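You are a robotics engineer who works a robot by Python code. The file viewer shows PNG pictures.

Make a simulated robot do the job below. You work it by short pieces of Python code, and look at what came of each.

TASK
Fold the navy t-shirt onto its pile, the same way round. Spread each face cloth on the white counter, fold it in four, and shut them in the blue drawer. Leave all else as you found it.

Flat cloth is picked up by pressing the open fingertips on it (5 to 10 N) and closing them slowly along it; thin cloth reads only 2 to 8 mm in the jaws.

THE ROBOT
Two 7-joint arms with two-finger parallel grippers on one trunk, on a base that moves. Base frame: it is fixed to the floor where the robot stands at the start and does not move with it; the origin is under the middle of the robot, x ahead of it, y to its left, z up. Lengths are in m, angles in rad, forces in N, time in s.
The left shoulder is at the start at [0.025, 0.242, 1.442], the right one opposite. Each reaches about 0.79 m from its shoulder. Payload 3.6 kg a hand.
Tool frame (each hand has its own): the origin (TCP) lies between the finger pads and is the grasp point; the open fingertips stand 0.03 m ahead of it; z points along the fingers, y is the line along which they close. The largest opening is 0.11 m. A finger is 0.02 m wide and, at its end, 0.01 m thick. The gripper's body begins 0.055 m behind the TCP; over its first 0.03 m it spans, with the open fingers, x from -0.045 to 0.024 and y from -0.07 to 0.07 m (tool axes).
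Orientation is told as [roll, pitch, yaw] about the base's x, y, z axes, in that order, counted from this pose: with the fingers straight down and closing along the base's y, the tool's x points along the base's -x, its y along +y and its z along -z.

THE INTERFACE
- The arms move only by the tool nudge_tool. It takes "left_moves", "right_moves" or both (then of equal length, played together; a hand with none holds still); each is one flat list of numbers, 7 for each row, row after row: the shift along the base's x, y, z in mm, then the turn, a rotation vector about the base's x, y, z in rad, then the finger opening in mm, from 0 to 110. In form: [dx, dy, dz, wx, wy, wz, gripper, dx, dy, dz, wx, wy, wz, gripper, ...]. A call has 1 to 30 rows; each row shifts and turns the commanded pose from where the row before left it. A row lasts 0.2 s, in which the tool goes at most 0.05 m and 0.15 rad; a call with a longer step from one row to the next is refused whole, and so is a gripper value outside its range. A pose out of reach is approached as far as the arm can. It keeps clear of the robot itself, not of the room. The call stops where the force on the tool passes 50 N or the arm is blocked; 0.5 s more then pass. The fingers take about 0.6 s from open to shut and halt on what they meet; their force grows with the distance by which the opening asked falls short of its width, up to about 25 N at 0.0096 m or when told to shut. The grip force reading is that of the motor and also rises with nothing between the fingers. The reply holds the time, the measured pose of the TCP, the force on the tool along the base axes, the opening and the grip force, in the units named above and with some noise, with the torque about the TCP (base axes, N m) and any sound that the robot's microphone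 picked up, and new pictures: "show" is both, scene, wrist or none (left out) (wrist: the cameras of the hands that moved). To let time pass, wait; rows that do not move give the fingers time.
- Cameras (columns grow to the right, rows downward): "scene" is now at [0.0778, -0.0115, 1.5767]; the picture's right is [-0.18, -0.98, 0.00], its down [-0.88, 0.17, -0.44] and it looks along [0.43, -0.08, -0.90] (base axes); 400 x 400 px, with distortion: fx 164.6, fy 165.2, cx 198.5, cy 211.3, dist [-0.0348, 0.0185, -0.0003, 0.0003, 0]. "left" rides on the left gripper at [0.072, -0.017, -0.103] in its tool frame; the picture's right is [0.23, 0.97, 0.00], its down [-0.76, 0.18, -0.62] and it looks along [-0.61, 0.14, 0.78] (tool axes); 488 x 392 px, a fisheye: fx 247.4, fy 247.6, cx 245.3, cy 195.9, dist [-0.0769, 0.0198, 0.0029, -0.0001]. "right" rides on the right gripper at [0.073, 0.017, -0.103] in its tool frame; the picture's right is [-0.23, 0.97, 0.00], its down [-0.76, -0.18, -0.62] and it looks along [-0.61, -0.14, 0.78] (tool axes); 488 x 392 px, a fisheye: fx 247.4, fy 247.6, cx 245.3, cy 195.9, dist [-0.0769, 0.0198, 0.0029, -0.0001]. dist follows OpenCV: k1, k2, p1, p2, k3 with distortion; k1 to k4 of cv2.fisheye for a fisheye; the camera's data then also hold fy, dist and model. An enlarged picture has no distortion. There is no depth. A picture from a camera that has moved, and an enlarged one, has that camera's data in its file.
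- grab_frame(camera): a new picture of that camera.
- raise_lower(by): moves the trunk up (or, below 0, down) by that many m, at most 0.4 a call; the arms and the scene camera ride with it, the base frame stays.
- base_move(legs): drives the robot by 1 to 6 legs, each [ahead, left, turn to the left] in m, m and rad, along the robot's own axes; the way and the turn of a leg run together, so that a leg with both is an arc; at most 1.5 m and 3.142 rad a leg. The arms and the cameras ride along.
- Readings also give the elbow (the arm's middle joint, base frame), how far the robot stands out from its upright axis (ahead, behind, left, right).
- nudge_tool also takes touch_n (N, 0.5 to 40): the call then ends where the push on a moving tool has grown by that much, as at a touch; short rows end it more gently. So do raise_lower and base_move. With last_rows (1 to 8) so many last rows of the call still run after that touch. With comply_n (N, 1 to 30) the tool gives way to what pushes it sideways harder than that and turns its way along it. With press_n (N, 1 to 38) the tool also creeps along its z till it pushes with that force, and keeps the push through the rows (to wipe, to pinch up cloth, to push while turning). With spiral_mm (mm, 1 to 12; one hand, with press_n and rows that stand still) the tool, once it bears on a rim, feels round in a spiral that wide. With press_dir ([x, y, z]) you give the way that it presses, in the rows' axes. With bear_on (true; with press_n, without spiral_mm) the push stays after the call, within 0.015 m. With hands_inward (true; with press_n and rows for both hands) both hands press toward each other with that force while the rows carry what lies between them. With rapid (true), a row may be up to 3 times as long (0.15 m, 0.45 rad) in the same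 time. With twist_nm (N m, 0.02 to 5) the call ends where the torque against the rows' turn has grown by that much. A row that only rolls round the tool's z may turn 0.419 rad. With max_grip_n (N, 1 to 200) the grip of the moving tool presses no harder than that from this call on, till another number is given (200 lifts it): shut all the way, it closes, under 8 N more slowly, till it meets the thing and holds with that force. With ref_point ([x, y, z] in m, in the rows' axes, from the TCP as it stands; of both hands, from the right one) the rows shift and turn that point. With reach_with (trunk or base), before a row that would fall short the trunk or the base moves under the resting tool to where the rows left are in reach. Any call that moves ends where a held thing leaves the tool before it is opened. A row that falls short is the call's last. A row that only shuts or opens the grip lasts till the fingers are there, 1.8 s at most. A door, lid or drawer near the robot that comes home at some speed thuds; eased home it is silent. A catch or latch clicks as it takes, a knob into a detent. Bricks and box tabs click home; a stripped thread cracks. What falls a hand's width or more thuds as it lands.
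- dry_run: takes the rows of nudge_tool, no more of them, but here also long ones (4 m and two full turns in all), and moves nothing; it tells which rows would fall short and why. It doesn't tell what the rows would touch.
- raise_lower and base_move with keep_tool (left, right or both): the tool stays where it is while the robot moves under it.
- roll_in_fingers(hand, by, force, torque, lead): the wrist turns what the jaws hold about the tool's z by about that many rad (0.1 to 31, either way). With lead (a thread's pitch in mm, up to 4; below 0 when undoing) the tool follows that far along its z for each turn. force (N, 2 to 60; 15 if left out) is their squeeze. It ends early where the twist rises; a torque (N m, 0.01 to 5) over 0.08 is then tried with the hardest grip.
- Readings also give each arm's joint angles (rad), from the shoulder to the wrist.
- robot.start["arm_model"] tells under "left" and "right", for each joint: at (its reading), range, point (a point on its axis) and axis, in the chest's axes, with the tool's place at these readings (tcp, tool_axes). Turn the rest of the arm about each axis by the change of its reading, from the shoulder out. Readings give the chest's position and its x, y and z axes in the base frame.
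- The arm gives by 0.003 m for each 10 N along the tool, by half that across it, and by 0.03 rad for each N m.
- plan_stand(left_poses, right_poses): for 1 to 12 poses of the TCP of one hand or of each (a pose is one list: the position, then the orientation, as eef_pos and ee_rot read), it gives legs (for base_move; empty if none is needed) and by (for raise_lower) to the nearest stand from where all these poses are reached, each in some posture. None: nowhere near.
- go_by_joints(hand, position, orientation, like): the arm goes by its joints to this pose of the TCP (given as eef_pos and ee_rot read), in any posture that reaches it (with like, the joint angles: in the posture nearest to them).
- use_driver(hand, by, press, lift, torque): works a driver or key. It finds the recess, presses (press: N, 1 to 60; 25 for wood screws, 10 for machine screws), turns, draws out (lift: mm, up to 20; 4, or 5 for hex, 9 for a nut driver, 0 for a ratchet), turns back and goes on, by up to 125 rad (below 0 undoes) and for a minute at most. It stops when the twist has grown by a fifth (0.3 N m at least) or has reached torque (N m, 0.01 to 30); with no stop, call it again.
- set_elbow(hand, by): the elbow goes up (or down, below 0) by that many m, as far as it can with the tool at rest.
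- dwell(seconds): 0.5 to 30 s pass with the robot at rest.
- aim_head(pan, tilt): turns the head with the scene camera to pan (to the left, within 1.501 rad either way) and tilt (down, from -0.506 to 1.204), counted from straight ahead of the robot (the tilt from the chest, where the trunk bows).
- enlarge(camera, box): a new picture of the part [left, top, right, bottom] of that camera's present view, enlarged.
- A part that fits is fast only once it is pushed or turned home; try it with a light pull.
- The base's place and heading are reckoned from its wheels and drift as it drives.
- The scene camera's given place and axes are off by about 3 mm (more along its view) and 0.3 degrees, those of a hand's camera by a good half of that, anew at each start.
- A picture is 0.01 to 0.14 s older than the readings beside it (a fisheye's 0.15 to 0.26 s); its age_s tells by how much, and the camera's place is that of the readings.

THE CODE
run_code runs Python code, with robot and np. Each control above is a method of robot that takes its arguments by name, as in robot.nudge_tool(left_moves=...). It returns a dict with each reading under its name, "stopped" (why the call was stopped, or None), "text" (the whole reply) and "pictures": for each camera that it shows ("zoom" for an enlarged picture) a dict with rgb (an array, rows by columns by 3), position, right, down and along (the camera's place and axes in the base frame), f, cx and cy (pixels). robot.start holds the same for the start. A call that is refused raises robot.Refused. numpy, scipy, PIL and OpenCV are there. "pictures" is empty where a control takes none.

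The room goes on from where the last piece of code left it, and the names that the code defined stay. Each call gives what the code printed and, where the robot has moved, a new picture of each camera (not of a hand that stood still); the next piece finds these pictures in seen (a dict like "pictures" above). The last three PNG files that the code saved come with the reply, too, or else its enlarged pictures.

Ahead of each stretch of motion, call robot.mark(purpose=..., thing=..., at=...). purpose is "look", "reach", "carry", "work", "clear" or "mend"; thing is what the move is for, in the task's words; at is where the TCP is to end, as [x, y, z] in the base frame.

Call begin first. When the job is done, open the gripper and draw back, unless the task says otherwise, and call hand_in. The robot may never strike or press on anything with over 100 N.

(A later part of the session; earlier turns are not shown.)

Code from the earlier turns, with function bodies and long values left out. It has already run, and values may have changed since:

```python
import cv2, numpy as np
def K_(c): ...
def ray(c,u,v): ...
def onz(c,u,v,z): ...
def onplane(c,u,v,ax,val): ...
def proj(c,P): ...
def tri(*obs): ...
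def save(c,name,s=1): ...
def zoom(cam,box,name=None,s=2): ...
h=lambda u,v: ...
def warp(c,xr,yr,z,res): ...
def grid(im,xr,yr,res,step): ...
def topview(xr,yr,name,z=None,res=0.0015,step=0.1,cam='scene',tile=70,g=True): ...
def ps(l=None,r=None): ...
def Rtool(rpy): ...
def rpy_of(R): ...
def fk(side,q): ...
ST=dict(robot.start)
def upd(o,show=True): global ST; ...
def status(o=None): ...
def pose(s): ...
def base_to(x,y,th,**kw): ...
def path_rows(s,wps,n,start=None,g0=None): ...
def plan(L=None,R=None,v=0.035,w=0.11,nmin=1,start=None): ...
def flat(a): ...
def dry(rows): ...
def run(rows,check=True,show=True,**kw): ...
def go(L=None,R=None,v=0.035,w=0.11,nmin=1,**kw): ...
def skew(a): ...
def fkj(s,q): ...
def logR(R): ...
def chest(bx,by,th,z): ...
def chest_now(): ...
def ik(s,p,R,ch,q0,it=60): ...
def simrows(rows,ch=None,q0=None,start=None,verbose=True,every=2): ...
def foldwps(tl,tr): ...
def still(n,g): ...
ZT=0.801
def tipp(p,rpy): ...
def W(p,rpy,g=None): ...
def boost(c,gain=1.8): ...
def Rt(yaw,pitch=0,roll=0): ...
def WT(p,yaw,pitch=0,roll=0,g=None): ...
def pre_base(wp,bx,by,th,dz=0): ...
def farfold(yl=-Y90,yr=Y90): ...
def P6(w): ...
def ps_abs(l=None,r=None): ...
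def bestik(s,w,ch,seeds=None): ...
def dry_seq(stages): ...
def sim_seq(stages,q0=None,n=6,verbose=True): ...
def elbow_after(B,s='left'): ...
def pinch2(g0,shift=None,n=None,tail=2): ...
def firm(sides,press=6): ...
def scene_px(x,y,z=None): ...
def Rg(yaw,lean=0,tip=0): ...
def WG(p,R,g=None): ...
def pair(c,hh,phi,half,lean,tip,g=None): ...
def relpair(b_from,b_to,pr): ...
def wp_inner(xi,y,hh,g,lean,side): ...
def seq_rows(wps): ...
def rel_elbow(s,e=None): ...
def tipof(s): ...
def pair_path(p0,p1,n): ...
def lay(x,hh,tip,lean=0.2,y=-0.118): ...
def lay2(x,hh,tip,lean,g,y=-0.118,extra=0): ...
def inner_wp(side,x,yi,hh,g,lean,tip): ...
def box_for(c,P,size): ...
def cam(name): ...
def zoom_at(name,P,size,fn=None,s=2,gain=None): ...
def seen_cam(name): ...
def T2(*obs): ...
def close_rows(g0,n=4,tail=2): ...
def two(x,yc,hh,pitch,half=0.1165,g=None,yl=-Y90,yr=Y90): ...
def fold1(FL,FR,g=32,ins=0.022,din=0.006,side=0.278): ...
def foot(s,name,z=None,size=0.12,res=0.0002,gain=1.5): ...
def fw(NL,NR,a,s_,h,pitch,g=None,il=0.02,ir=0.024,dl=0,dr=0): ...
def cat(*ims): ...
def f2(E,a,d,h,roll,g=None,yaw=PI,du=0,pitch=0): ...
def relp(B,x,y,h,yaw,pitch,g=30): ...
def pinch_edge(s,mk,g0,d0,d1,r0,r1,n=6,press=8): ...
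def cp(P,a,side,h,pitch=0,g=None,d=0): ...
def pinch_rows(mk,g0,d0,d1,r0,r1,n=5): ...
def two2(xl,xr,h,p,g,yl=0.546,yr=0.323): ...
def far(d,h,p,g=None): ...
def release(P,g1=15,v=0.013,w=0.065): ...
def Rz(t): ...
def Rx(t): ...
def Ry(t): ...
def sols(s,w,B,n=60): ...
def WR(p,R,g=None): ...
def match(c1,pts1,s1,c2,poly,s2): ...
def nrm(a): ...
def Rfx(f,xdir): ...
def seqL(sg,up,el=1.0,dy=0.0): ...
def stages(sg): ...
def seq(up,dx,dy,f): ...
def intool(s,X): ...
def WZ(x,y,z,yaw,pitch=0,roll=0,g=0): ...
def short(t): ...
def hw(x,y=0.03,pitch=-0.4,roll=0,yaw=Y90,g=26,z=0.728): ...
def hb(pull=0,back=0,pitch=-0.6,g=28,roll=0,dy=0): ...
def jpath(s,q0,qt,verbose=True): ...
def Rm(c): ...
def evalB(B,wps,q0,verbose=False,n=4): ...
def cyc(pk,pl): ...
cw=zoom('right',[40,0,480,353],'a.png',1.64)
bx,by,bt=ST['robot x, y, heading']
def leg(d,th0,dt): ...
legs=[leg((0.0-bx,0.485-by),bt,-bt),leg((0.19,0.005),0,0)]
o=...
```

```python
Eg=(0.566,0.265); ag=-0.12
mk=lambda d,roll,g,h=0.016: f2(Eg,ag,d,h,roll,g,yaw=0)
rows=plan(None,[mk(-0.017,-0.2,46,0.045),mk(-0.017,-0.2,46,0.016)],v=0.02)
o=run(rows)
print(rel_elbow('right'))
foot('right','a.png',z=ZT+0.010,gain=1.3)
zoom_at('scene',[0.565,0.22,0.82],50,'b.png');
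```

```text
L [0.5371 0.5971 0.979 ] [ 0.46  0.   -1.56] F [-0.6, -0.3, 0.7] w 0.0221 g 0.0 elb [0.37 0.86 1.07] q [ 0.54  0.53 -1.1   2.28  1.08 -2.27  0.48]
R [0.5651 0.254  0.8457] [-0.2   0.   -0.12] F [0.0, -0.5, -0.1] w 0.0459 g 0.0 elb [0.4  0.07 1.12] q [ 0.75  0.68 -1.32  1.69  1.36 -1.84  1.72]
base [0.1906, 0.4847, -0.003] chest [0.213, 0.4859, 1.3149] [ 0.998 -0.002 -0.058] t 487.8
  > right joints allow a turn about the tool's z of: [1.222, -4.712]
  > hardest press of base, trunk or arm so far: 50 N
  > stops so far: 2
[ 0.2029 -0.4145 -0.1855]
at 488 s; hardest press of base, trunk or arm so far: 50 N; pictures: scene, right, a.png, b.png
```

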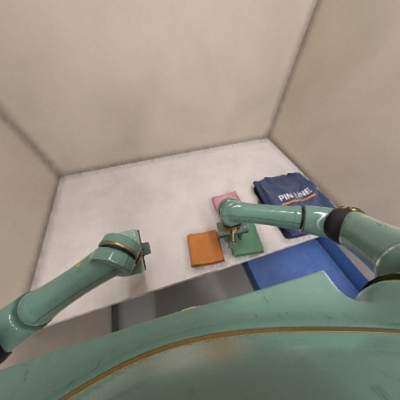

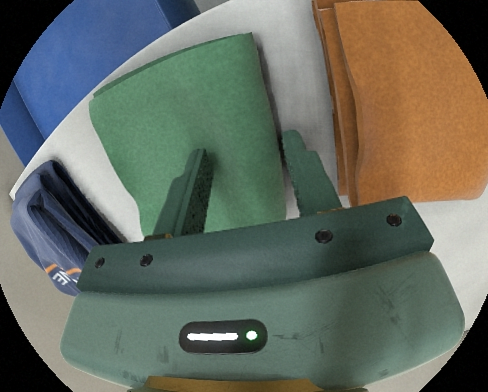

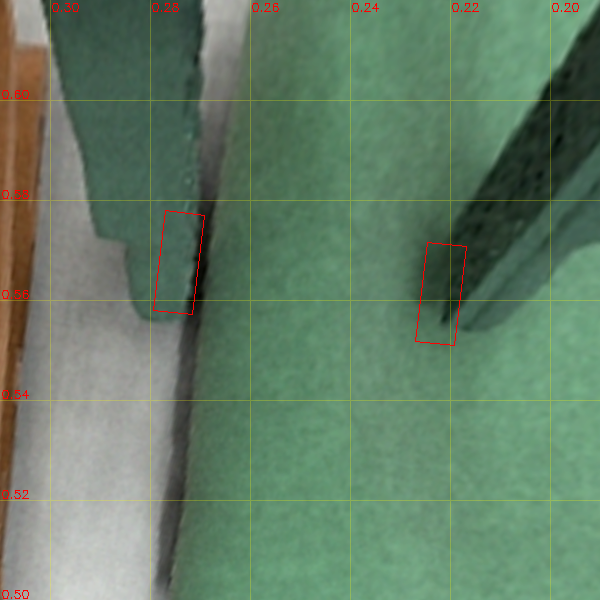

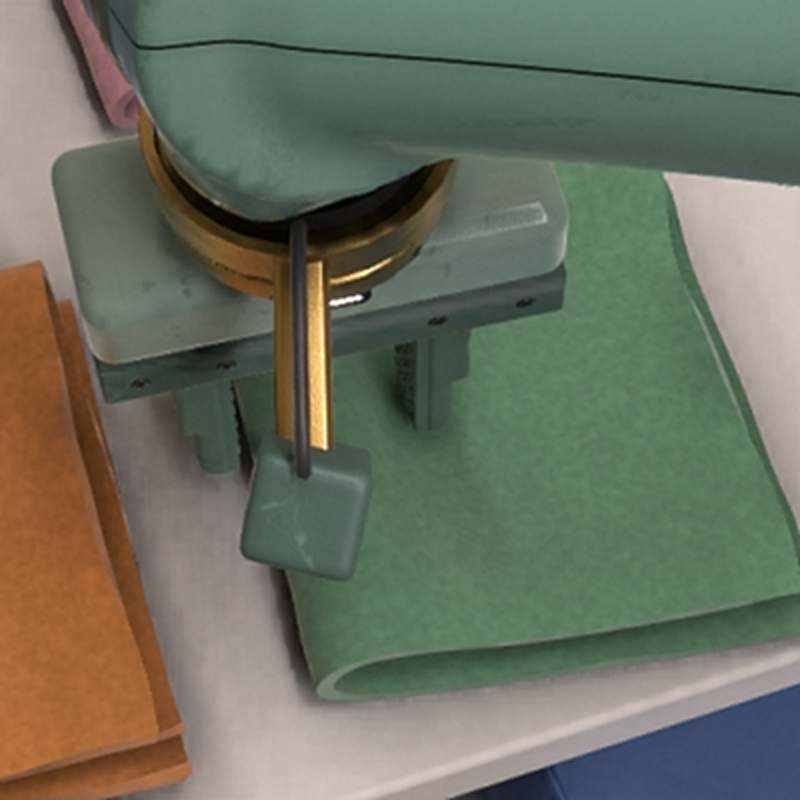

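```python
r=still(6,46); r[0,:3]=[0.1,1.0,-4]; r[1,2]=-3
o=run({'right':r},check=False,press_n=7)
print(tipof('right'), ST.get('right_torque'), [k for k in ST if 'torque' in k])
foot('right','a.png',z=ZT+0.006,gain=1.3)
zoom_at('scene',[0.565,0.22,0.82],50,'b.png');
```

```text
L [0.5367 0.5975 0.979 ] [ 0.46  0.   -1.56] F [-0.6, -0.3, 0.7] w 0.0221 g 0.0 elb [0.37 0.86 1.07] q [ 0.54  0.53 -1.1   2.28  1.08 -2.27  0.48]
R [0.5648 0.254  0.8341] [-0.21  0.   -0.12] F [-0.5, 0.9, 6.4] w 0.0456 g 0.0 elb [0.4  0.07 1.11] q [ 0.74  0.66 -1.32  1.65  1.33 -1.8   1.7 ]
base [0.1906, 0.4847, -0.003] chest [0.2124, 0.4865, 1.315] [ 0.998 -0.002 -0.057] t 489.2
  > right joints allow a turn about the tool's z of: [1.396, -4.712]
  > hardest press of base, trunk or arm so far: 50 N
  > stops so far: 2
[0.5641 0.2479 0.8047] None ['left_wrist_torque', 'right_wrist_torque']
at 489 s; hardest press of base, trunk or arm so far: 50 N; pictures: scene, right, a.png, b.png
```

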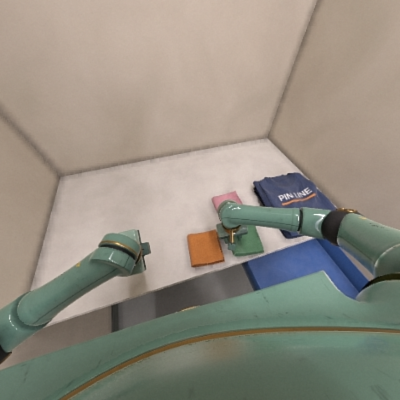

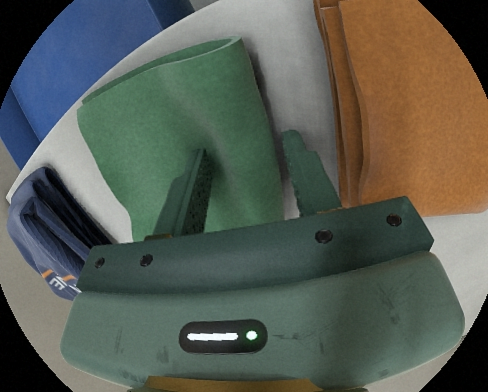

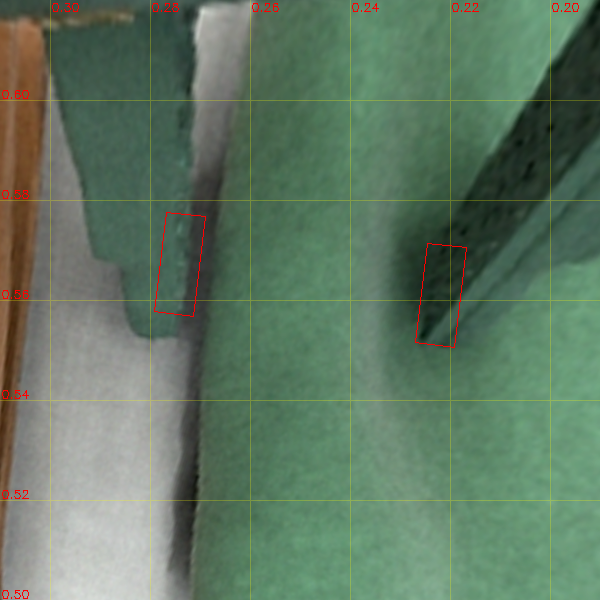

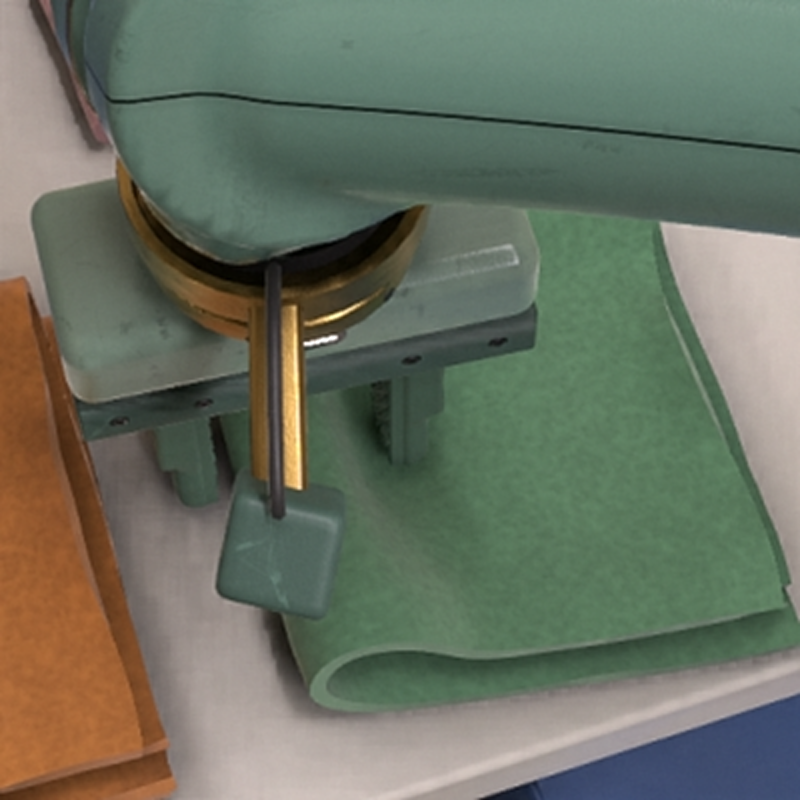

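```python
print(ST['right_wrist_torque'])
robot.mark(purpose='reach',thing='green face cloth',at=[0.563,0.245,0.833])
pinch_edge('right',lambda d,roll,g: f2(Eg,ag,d,0.004,roll,g,yaw=0),46,-0.017,-0.036,-0.2,-0.5,n=7,press=7)
print(tipof('right'))
zoom_at('scene',[0.565,0.22,0.82],50,'b.png');
c=robot.grab_frame(camera='right')['pictures']['right']; save(c,'a.png',1.64)
```

```text
[-0.05, 0.03, 0.0]
L [0.5369 0.5975 0.979 ] [ 0.46  0.   -1.56] F [-0.6, -0.1, 0.8] w 0.0221 g 0.1 elb [0.37 0.86 1.07] q [ 0.54  0.53 -1.1   2.28  1.08 -2.27  0.48]
R [0.5639 0.2451 0.8336] [-0.51 -0.   -0.12] F [1.2, 0.9, 7.1] w 0.0124 g 23.8 elb [0.42 0.11 1.11] q [ 0.79  0.52 -1.43  1.53  1.41 -2.15  1.94]
base [0.1906, 0.4846, -0.003] chest [0.2127, 0.4865, 1.315] [ 0.998 -0.002 -0.057] t 491.4
  > right joints allow a turn about the tool's z of: [1.047, -4.887]
  > hardest press of base, trunk or arm so far: 50 N
  > stops so far: 2
[0.5623 0.2307 0.8074]
at 492 s; hardest press of base, trunk or arm so far: 50 N; pictures: scene, right, b.png, a.png
```

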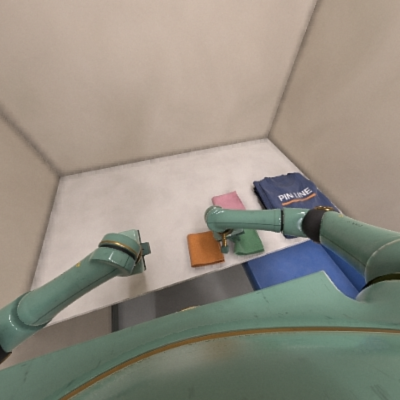

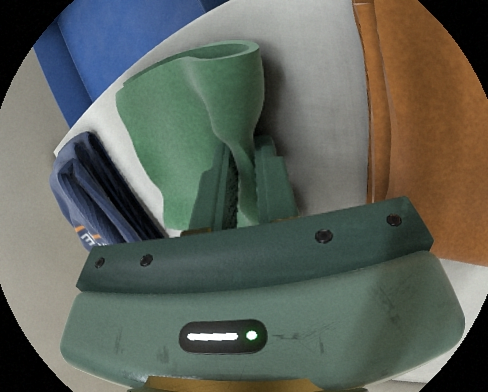

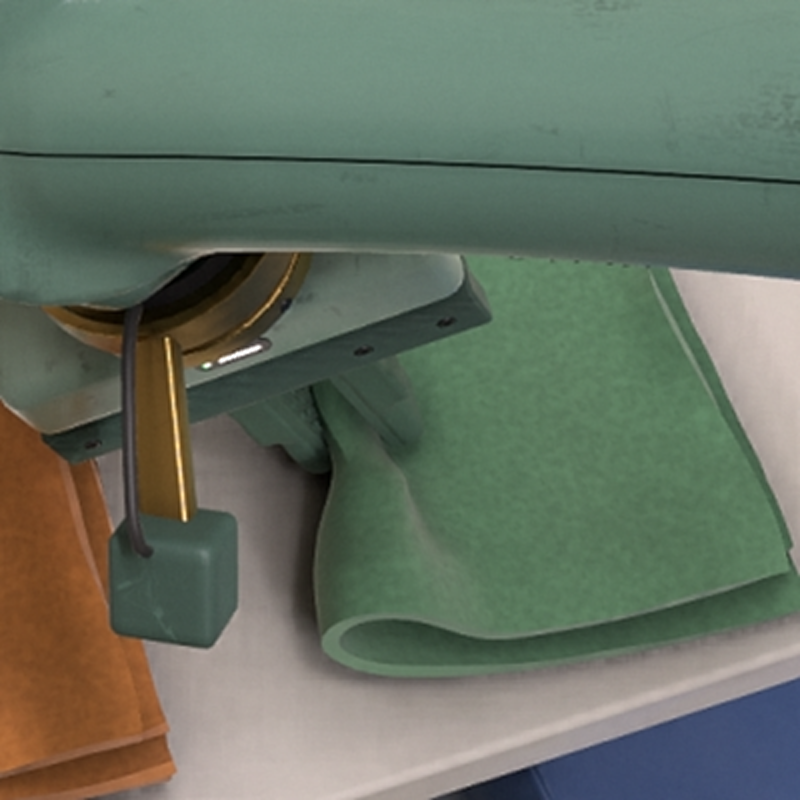

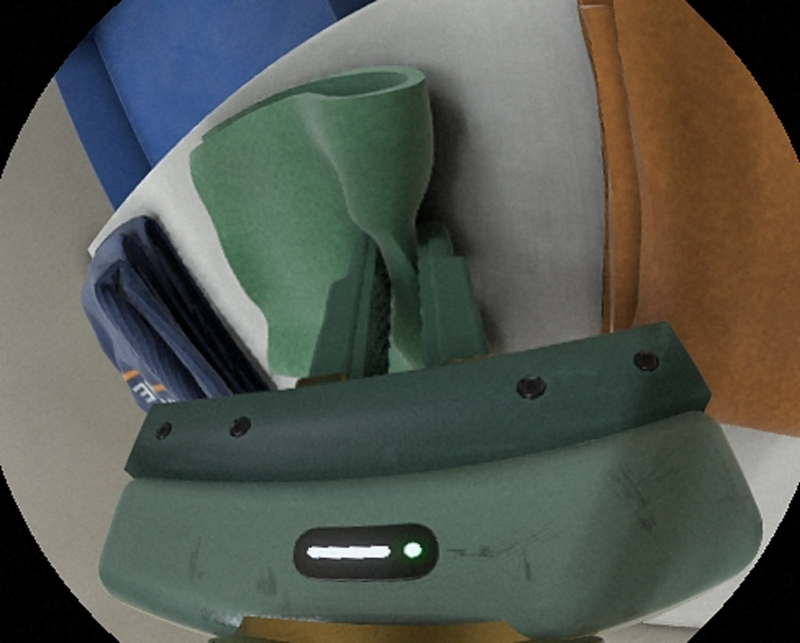

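```python
def DW(x,y,z,a=0.05,pitch=0,roll=-0.5,g=0): return WR((x,y,z),Rz(a)@Rt(0,pitch,roll),g)
wp=[DW(0.553,0.21,ZT+0.07,-0.1),DW(0.49,0.18,ZT+0.118,-0.03,0,-0.45),DW(0.41,0.10,ZT+0.113,0.05,0,-0.35),DW(0.392,-0.03,0.88,0.05,0,-0.4),DW(0.392,-0.10,0.83,0.05,0,-0.5)]
rows=plan(None,wp,v=0.03)
t=dry(rows); print(len(rows['right']),t[:300])
if 'every row is in reach' in t:
    robot.mark(purpose='carry',thing='green face cloth',at=[0.43,-0.08,0.725])
    o=run(rows)
    print(tipof('right'))
    zoom_at('scene',[0.39,-0.12,0.78],80,'b.png');
    c=robot.grab_frame(camera='right')['pictures']['right']; save(c,'a.png',1.64)
```

```text
17 every row is in reach
L [0.537 0.597 0.979] [ 0.46  0.   -1.56] F [-0.4, -0.2, 0.6] w 0.0221 g 0.1 elb [0.37 0.86 1.07] q [ 0.54  0.53 -1.1   2.28  1.08 -2.27  0.48]
R [ 0.3907 -0.0873  0.8545] [-0.49  0.    0.05] F [0.0, -0.3, -0.5] w 0.0095 g 25.2 elb [ 0.25 -0.06  1.27] q [ 0.47  1.5  -1.48  1.84  0.82 -1.11  1.26]
base [0.1906, 0.4847, -0.003] chest [0.2127, 0.4857, 1.315] [ 0.998 -0.002 -0.057] t 497.4
  > right joints allow a turn about the tool's z of: [1.745, -4.189]
  > hardest press of base, trunk or arm so far: 50 N
  > stops so far: 2
[ 0.3912 -0.1015  0.8281]
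at 498 s; hardest press of base, trunk or arm so far: 50 N; pictures: scene, right, b.png, a.png
```

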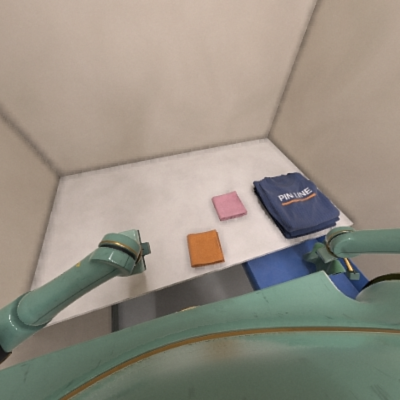

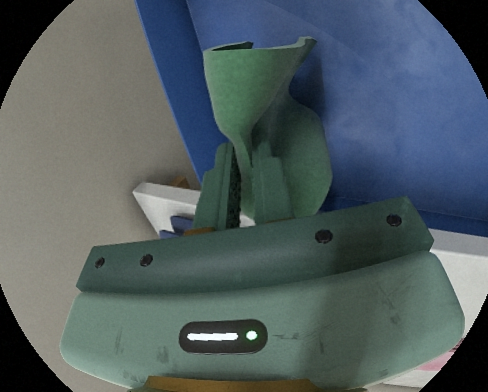

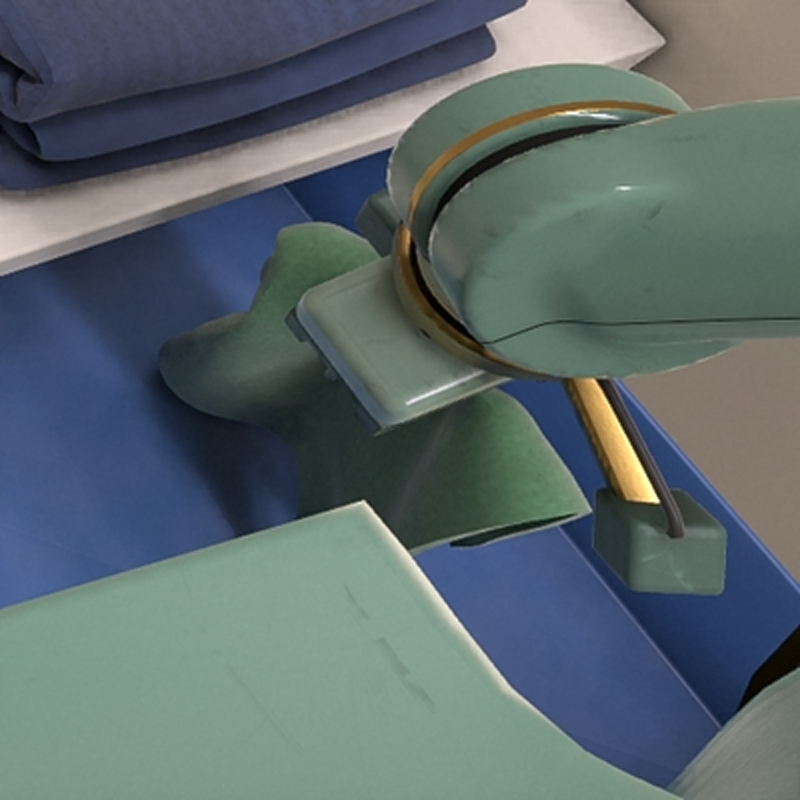

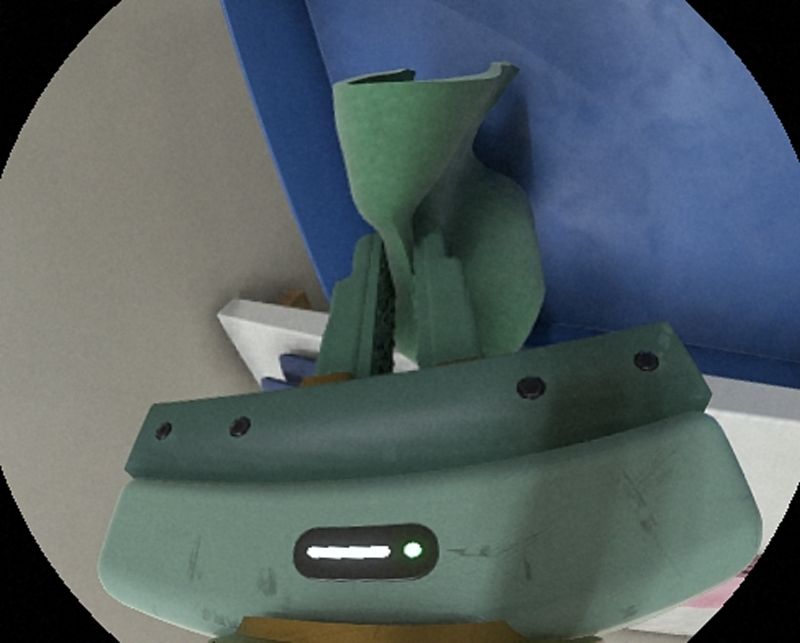

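```python
cw=zoom('right',[180,15,380,235]); save(boost(cw,1.7),'a.png',1.64)
cs=zoom_at('scene',[0.39,-0.11,0.76],50); save(boost(cs,1.7),'b.png',2)
cl=robot.grab_frame(camera='left')['pictures']['left']; print(proj(cl,np.array([[0.39,-0.11,0.76]])))
save(cl,'c.png',1.64)
```

```text
[[124.0617 323.6472]]
at 499 s; hardest press of base, trunk or arm so far: 50 N; pictures: a.png, b.png, c.png
```

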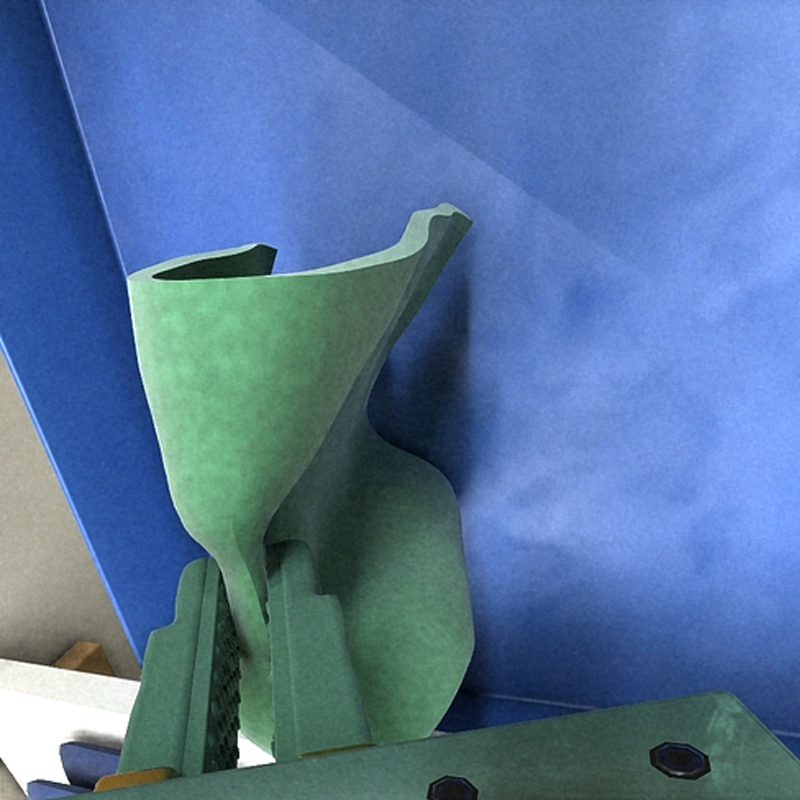

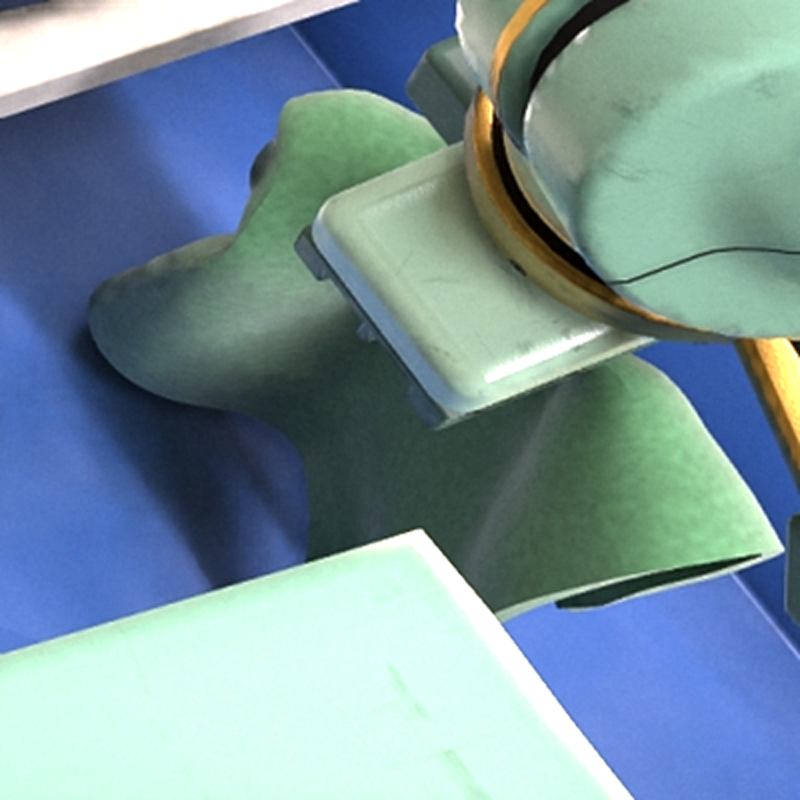

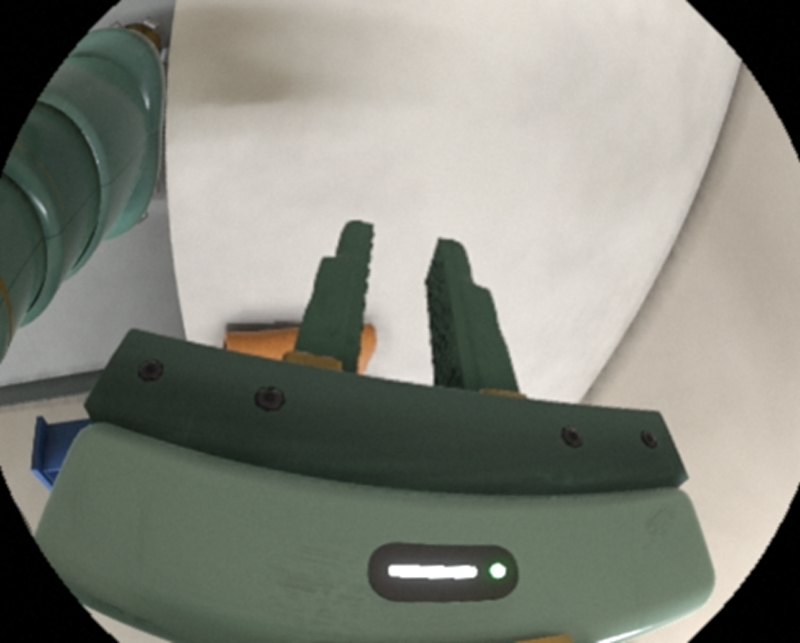

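```python
print(cw['position'],cs['position'])
print('apex',T2((cw,130,280,1.64),(cs,781,549,2)))
print('end -y half',T2((cw,275,250,1.64),(cs,558,604,2)))
print('far billow',T2((cw,472,620,1.64),(cs,90,318,2)), T2((cw,455,490,1.64),(cs,130,375,2)))
print('notch',T2((cw,370,420,1.64),(cs,290,435,2)))
for z in (0.685,0.70,0.72,0.75):
    print(z,[np.round(onz(cw,(u+.5)/1.64-.5,(v+.5)/1.64-.5,z),3) for u,v in [(275,250),(470,220),(445,205),(472,620),(455,490)]])
```

```text
[ 0.3158 -0.0262  0.9368] [0.2994 0.4676 1.4607]
apex (array([ 0.3251, -0.0944,  0.8516]), [0.0031, 0.0031])
end -y half (array([ 0.3324, -0.1209,  0.7497]), [0.0034, 0.0034])
far billow (array([ 0.441 , -0.0578,  0.7464]), [0.0073, 0.0073]) (array([ 0.4233, -0.0827,  0.6998]), [0.0035, 0.0035])
notch (array([ 0.3951, -0.1156,  0.702 ]), [0.004, 0.004])
0.685 [array([ 0.333, -0.153,  0.685]), array([ 0.335, -0.082,  0.685]), array([ 0.33 , -0.09 ,  0.685]), array([ 0.491, -0.075,  0.685]), array([ 0.426, -0.084,  0.685])]
0.7 [array([ 0.332, -0.146,  0.7  ]), array([ 0.334, -0.079,  0.7  ]), array([ 0.329, -0.086,  0.7  ]), array([ 0.481, -0.072,  0.7  ]), array([ 0.42 , -0.081,  0.7  ])]
0.72 [array([ 0.331, -0.136,  0.72 ]), array([ 0.333, -0.074,  0.72 ]), array([ 0.328, -0.081,  0.72 ]), array([ 0.467, -0.068,  0.72 ]), array([ 0.411, -0.076,  0.72 ])]
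0.75 [array([ 0.329, -0.12 ,  0.75 ]), array([ 0.33 , -0.068,  0.75 ]), array([ 0.326, -0.074,  0.75 ]), array([ 0.446, -0.062,  0.75 ]), array([ 0.398, -0.069,  0.75 ])]
at 499 s; hardest press of base, trunk or arm so far: 50 N; pictures: none, as the robot has not moved
```

```python
wp=[DW(0.392,-0.095,0.810),DW(0.393,-0.05,0.797),DW(0.396,-0.01,0.772)]
rows=plan(None,wp,v=0.018)
o=run(rows)
print(tipof('right'))
cw=zoom('right',[120,15,380,275]); save(boost(cw,1.5),'a.png',1.64)
cs=zoom_at('scene',[0.39,-0.05,0.73],56); save(boost(cs,1.5),'b.png',2)
```

```text
L [0.537 0.597 0.979] [ 0.46  0.   -1.56] F [-0.4, -0.3, 0.7] w 0.0221 g 0.0 elb [0.37 0.86 1.07] q [ 0.54  0.53 -1.1   2.28  1.08 -2.27  0.48]
R [0.3955 0.005  0.7974] [-0.5   0.    0.05] F [0.1, -0.3, -0.1] w 0.0095 g 25.2 elb [ 0.28 -0.04  1.19] q [ 0.41  1.24 -1.48  1.83  0.76 -1.38  1.52]
base [0.1906, 0.4847, -0.003] chest [0.2128, 0.4858, 1.315] [ 0.998 -0.002 -0.057] t 500.8
  > right joints allow a turn about the tool's z of: [1.571, -4.887]
  > hardest press of base, trunk or arm so far: 50 N
  > stops so far: 2
[ 0.3963 -0.0094  0.7711]
at 501 s; hardest press of base, trunk or arm so far: 50 N; pictures: scene, right, a.png, b.png
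```

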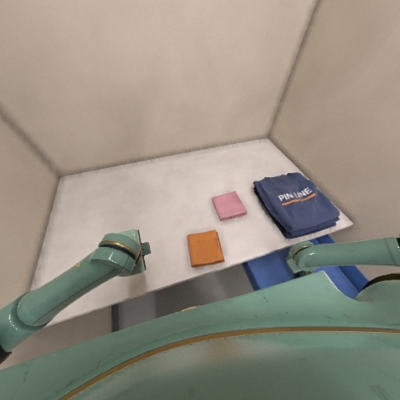

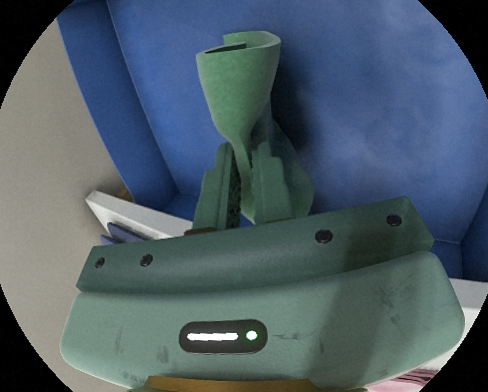

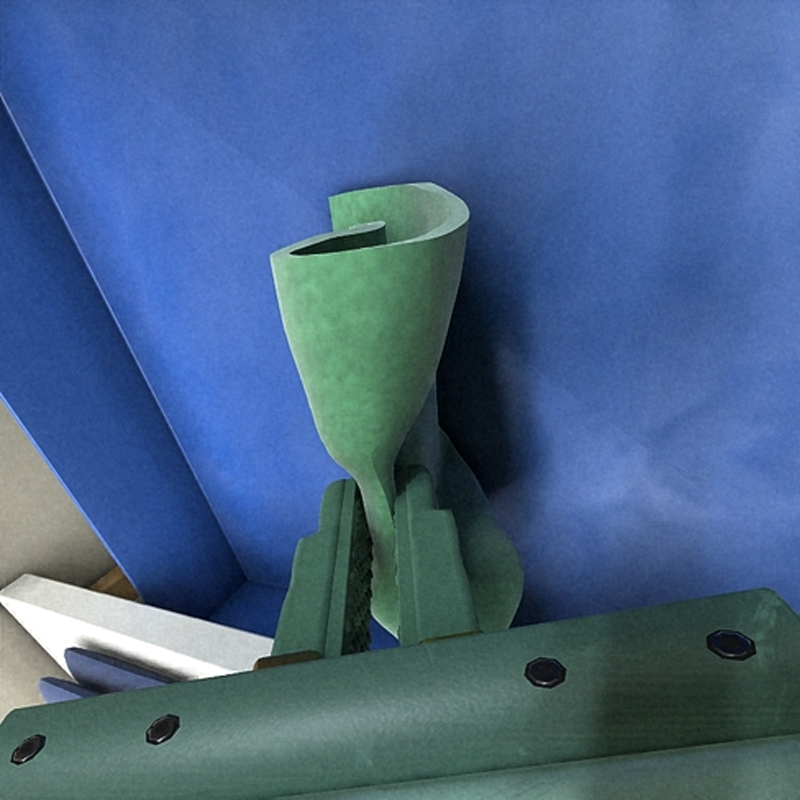

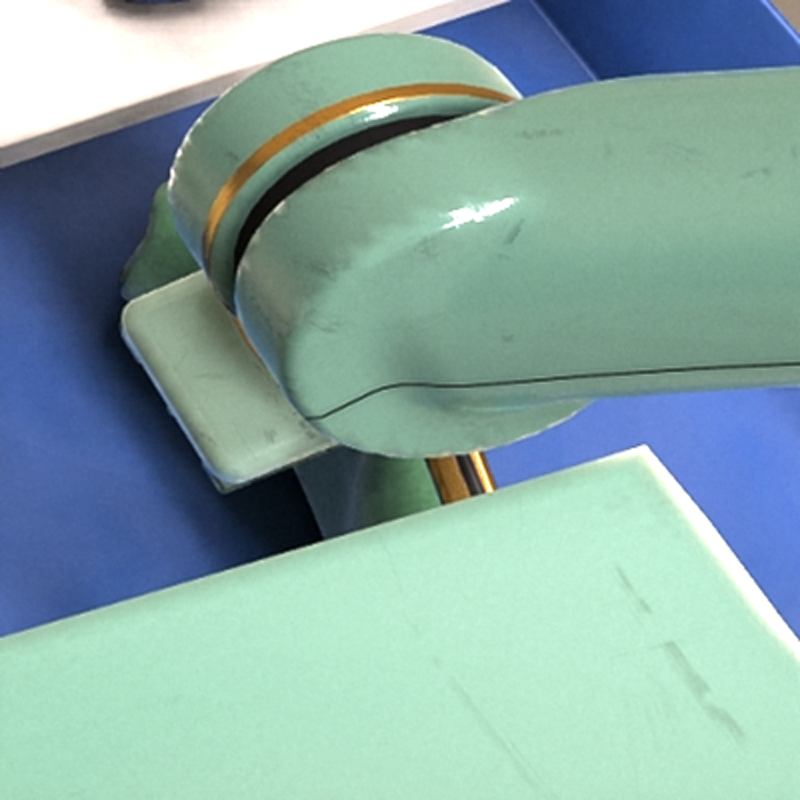

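```python
print(cw['position'])
for z in (0.688,0.70,0.72,0.75,0.795):
    print(z,[np.round(onz(cw,(u+.5)/1.64-.5,(v+.5)/1.64-.5,z),3) for u,v in [(273,255),(385,225),(470,210),(430,183),(330,195)]])
c2=zoom('right',[190,15,290,115]); save(boost(c2,1.8),'a.png',1.64)
```

```text
[0.3198 0.0657 0.8794]
0.688 [array([ 0.337, -0.092,  0.688]), array([ 0.334, -0.039,  0.688]), array([ 0.334, -0.007,  0.688]), array([ 0.325, -0.02 ,  0.688]), array([ 0.322, -0.059,  0.688])]
0.7 [array([ 0.336, -0.083,  0.7  ]), array([ 0.333, -0.032,  0.7  ]), array([ 0.333, -0.002,  0.7  ]), array([ 0.325, -0.015,  0.7  ]), array([ 0.322, -0.051,  0.7  ])]
0.72 [array([ 0.334, -0.066,  0.72 ]), array([ 0.331, -0.021,  0.72 ]), array([0.332, 0.005, 0.72 ]), array([ 0.324, -0.006,  0.72 ]), array([ 0.322, -0.038,  0.72 ])]
0.75 [array([ 0.331, -0.041,  0.75 ]), array([ 0.329, -0.005,  0.75 ]), array([0.329, 0.017, 0.75 ]), array([0.323, 0.008, 0.75 ]), array([ 0.321, -0.019,  0.75 ])]
0.795 [array([ 0.327, -0.004,  0.795]), array([0.326, 0.02 , 0.795]), array([0.326, 0.034, 0.795]), array([0.322, 0.028, 0.795]), array([0.321, 0.011, 0.795])]
at 501 s; hardest press of base, trunk or arm so far: 50 N; pictures: a.png
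```

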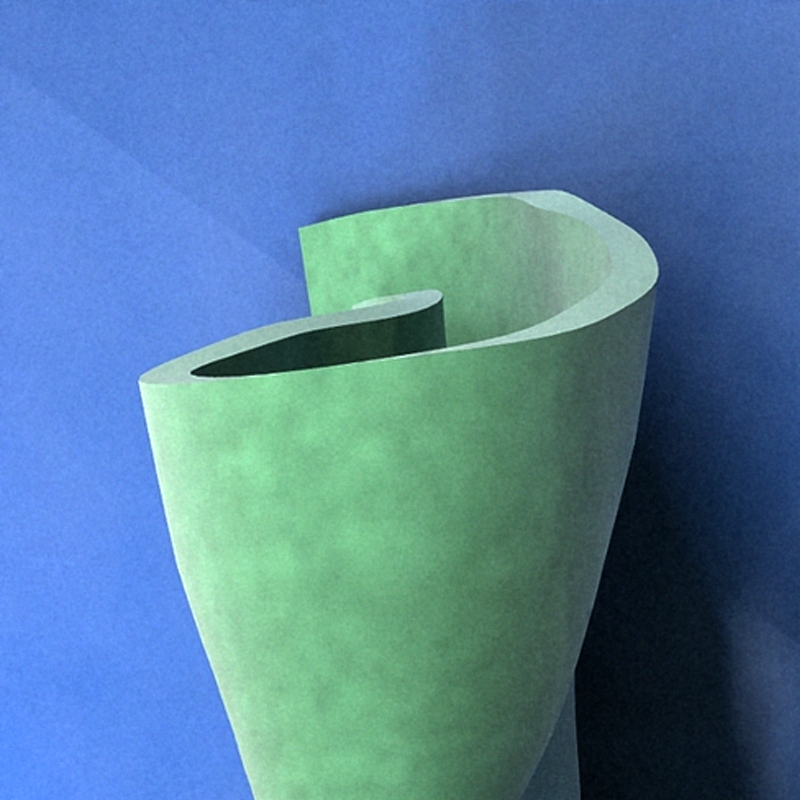

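```python
wp=[DW(0.408,0.035,0.735,0.05,-0.03,-0.48),DW(0.428,0.076,0.702,0.05,-0.1,-0.4)]
rows=plan(None,wp,v=0.016)
o=run(rows)
print(tipof('right'))
cw=zoom('right',[60,15,380,335]); save(boost(cw,1.5),'a.png',1.64)
cs=zoom_at('scene',[0.42,0.03,0.70],56); save(boost(cs,1.5),'b.png',2)
```

```text
L [0.537  0.5971 0.979 ] [ 0.46  0.   -1.56] F [-0.3, -0.2, 0.8] w 0.0221 g 0.0 elb [0.38 0.86 1.07] q [ 0.54  0.53 -1.11  2.28  1.07 -2.26  0.48]
R [0.4241 0.0877 0.7298] [-0.4  -0.09  0.09] F [-0.2, -0.5, 0.0] w 0.0095 g 25.3 elb [0.3  0.   1.13] q [ 0.42  0.96 -1.52  1.64  0.62 -1.3   1.59]
base [0.1906, 0.4847, -0.003] chest [0.2126, 0.486, 1.316] [ 0.998 -0.002 -0.057] t 503.0
  > right joints allow a turn about the tool's z of: [2.967, -5.061]
  > hardest press of base, trunk or arm so far: 50 N
  > stops so far: 2
[0.4277 0.0761 0.7023]
at 504 s; hardest press of base, trunk or arm so far: 50 N; pictures: scene, right, a.png, b.png
```

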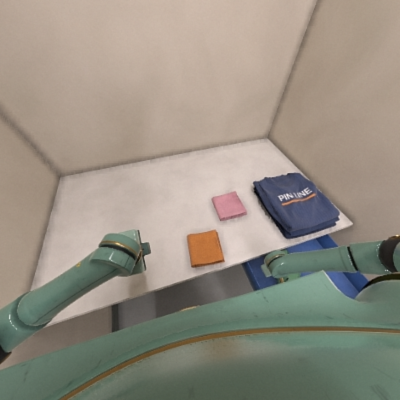

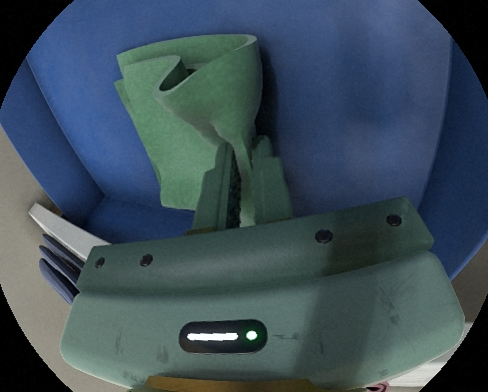

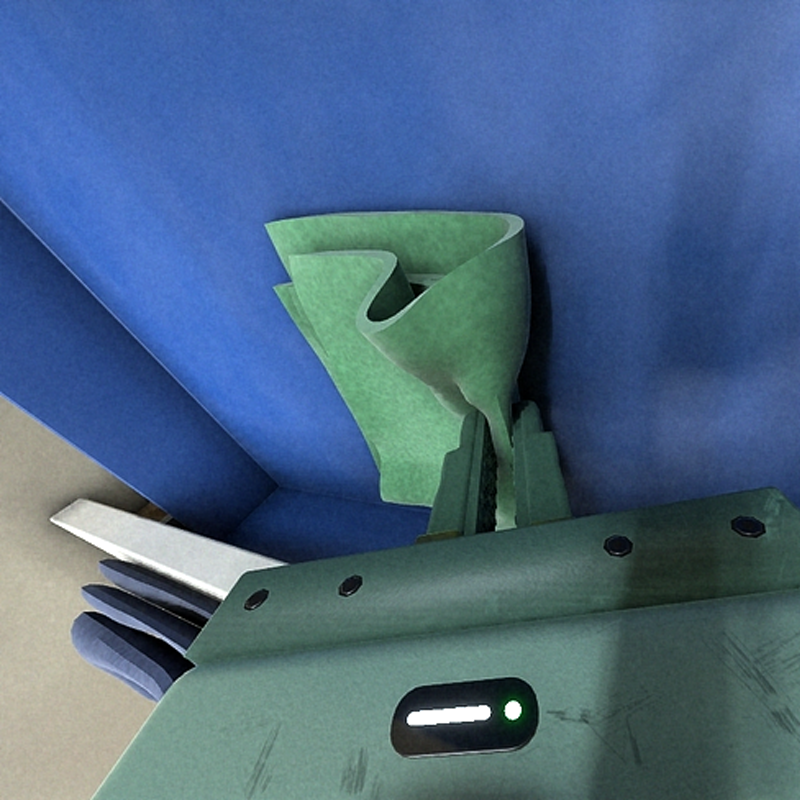

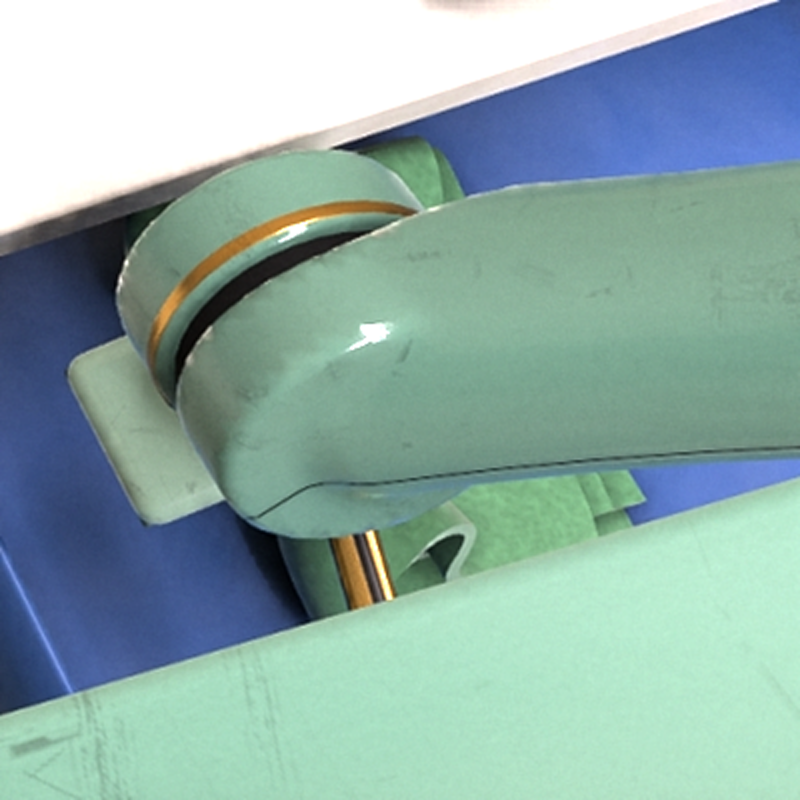

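```python
c2=zoom('right',[105,15,285,195]); save(boost(c2,1.5),'a.png',1.64)
c3=zoom('right',[135,30,225,120]); save(boost(c3,2.0),'b.png',1.64)
topview((0.30,0.56),(-0.10,0.16),'c.png',z=0.692,res=0.00035,step=0.02,cam='right',tile=0);
```

```text
at 505 s; hardest press of base, trunk or arm so far: 50 N; pictures: a.png, b.png, c.png
```

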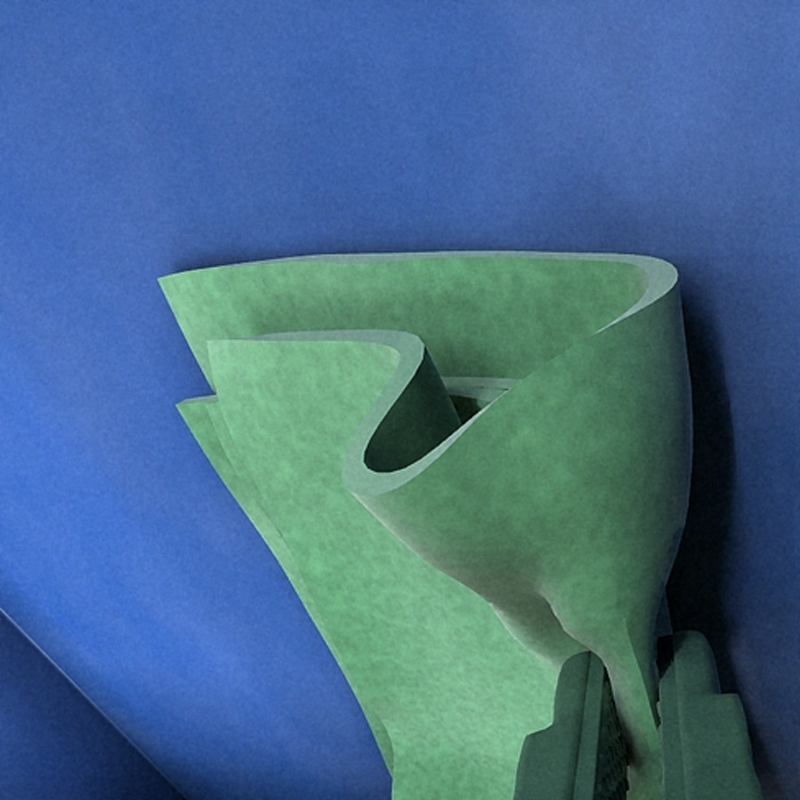

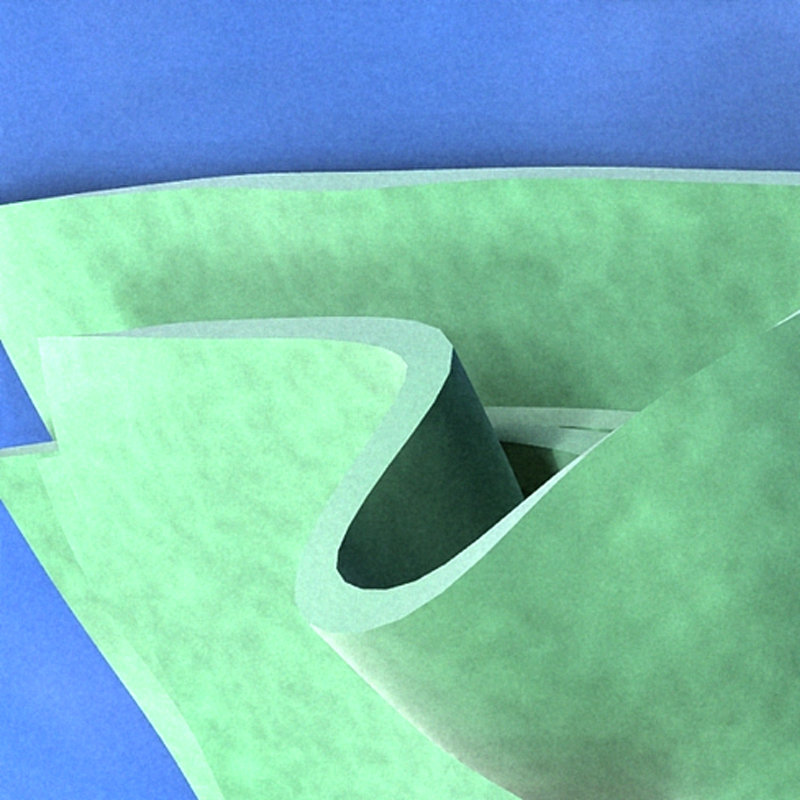

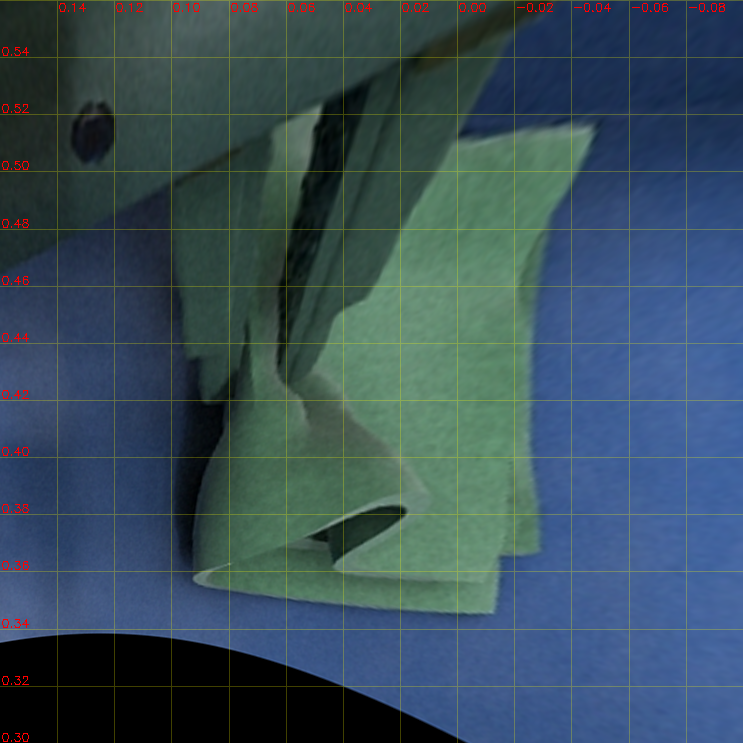

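```python
robot.mark(purpose='clear',thing='green face cloth',at=[0.425,0.10,0.74])
wp=[DW(0.427,0.086,0.704,0.05,-0.1,-0.3,26),DW(0.426,0.100,0.708,0.05,-0.1,-0.15,52)]
rows=plan(None,wp,v=0.008,w=0.06); rows['right']=np.r_[rows['right'],still(1,52)]
print(np.round(rows['right'][:,6]))
o=run(rows)
print(tipof('right'))
c2=zoom('right',[105,15,345,255]); save(boost(c2,1.5),'a.png',1.64)
topview((0.30,0.56),(-0.10,0.16),'c.png',z=0.695,res=0.00035,step=0.02,cam='right',tile=0);
```

```text
[ 8. 24. 36. 47. 52. 52.]
L [0.537  0.5971 0.979 ] [ 0.46  0.   -1.56] F [-0.7, -0.3, 0.7] w 0.0221 g 0.1 elb [0.38 0.86 1.07] q [ 0.54  0.53 -1.11  2.28  1.07 -2.26  0.48]
R [0.4231 0.1039 0.7375] [-0.14 -0.1   0.07] F [0.1, -0.5, -0.2] w 0.0524 g 0.1 elb [ 0.3  -0.02  1.15] q [ 0.43  1.07 -1.52  1.7   0.68 -0.96  1.39]
base [0.1906, 0.4847, -0.003] chest [0.2126, 0.486, 1.316] [ 0.998 -0.002 -0.057] t 506.3
  > right joints allow a turn about the tool's z of: [2.967, -4.887]
  > hardest press of base, trunk or arm so far: 50 N
  > stops so far: 2
[0.4263 0.0998 0.708 ]
at 506 s; hardest press of base, trunk or arm so far: 50 N; pictures: scene, right, a.png, c.png
```

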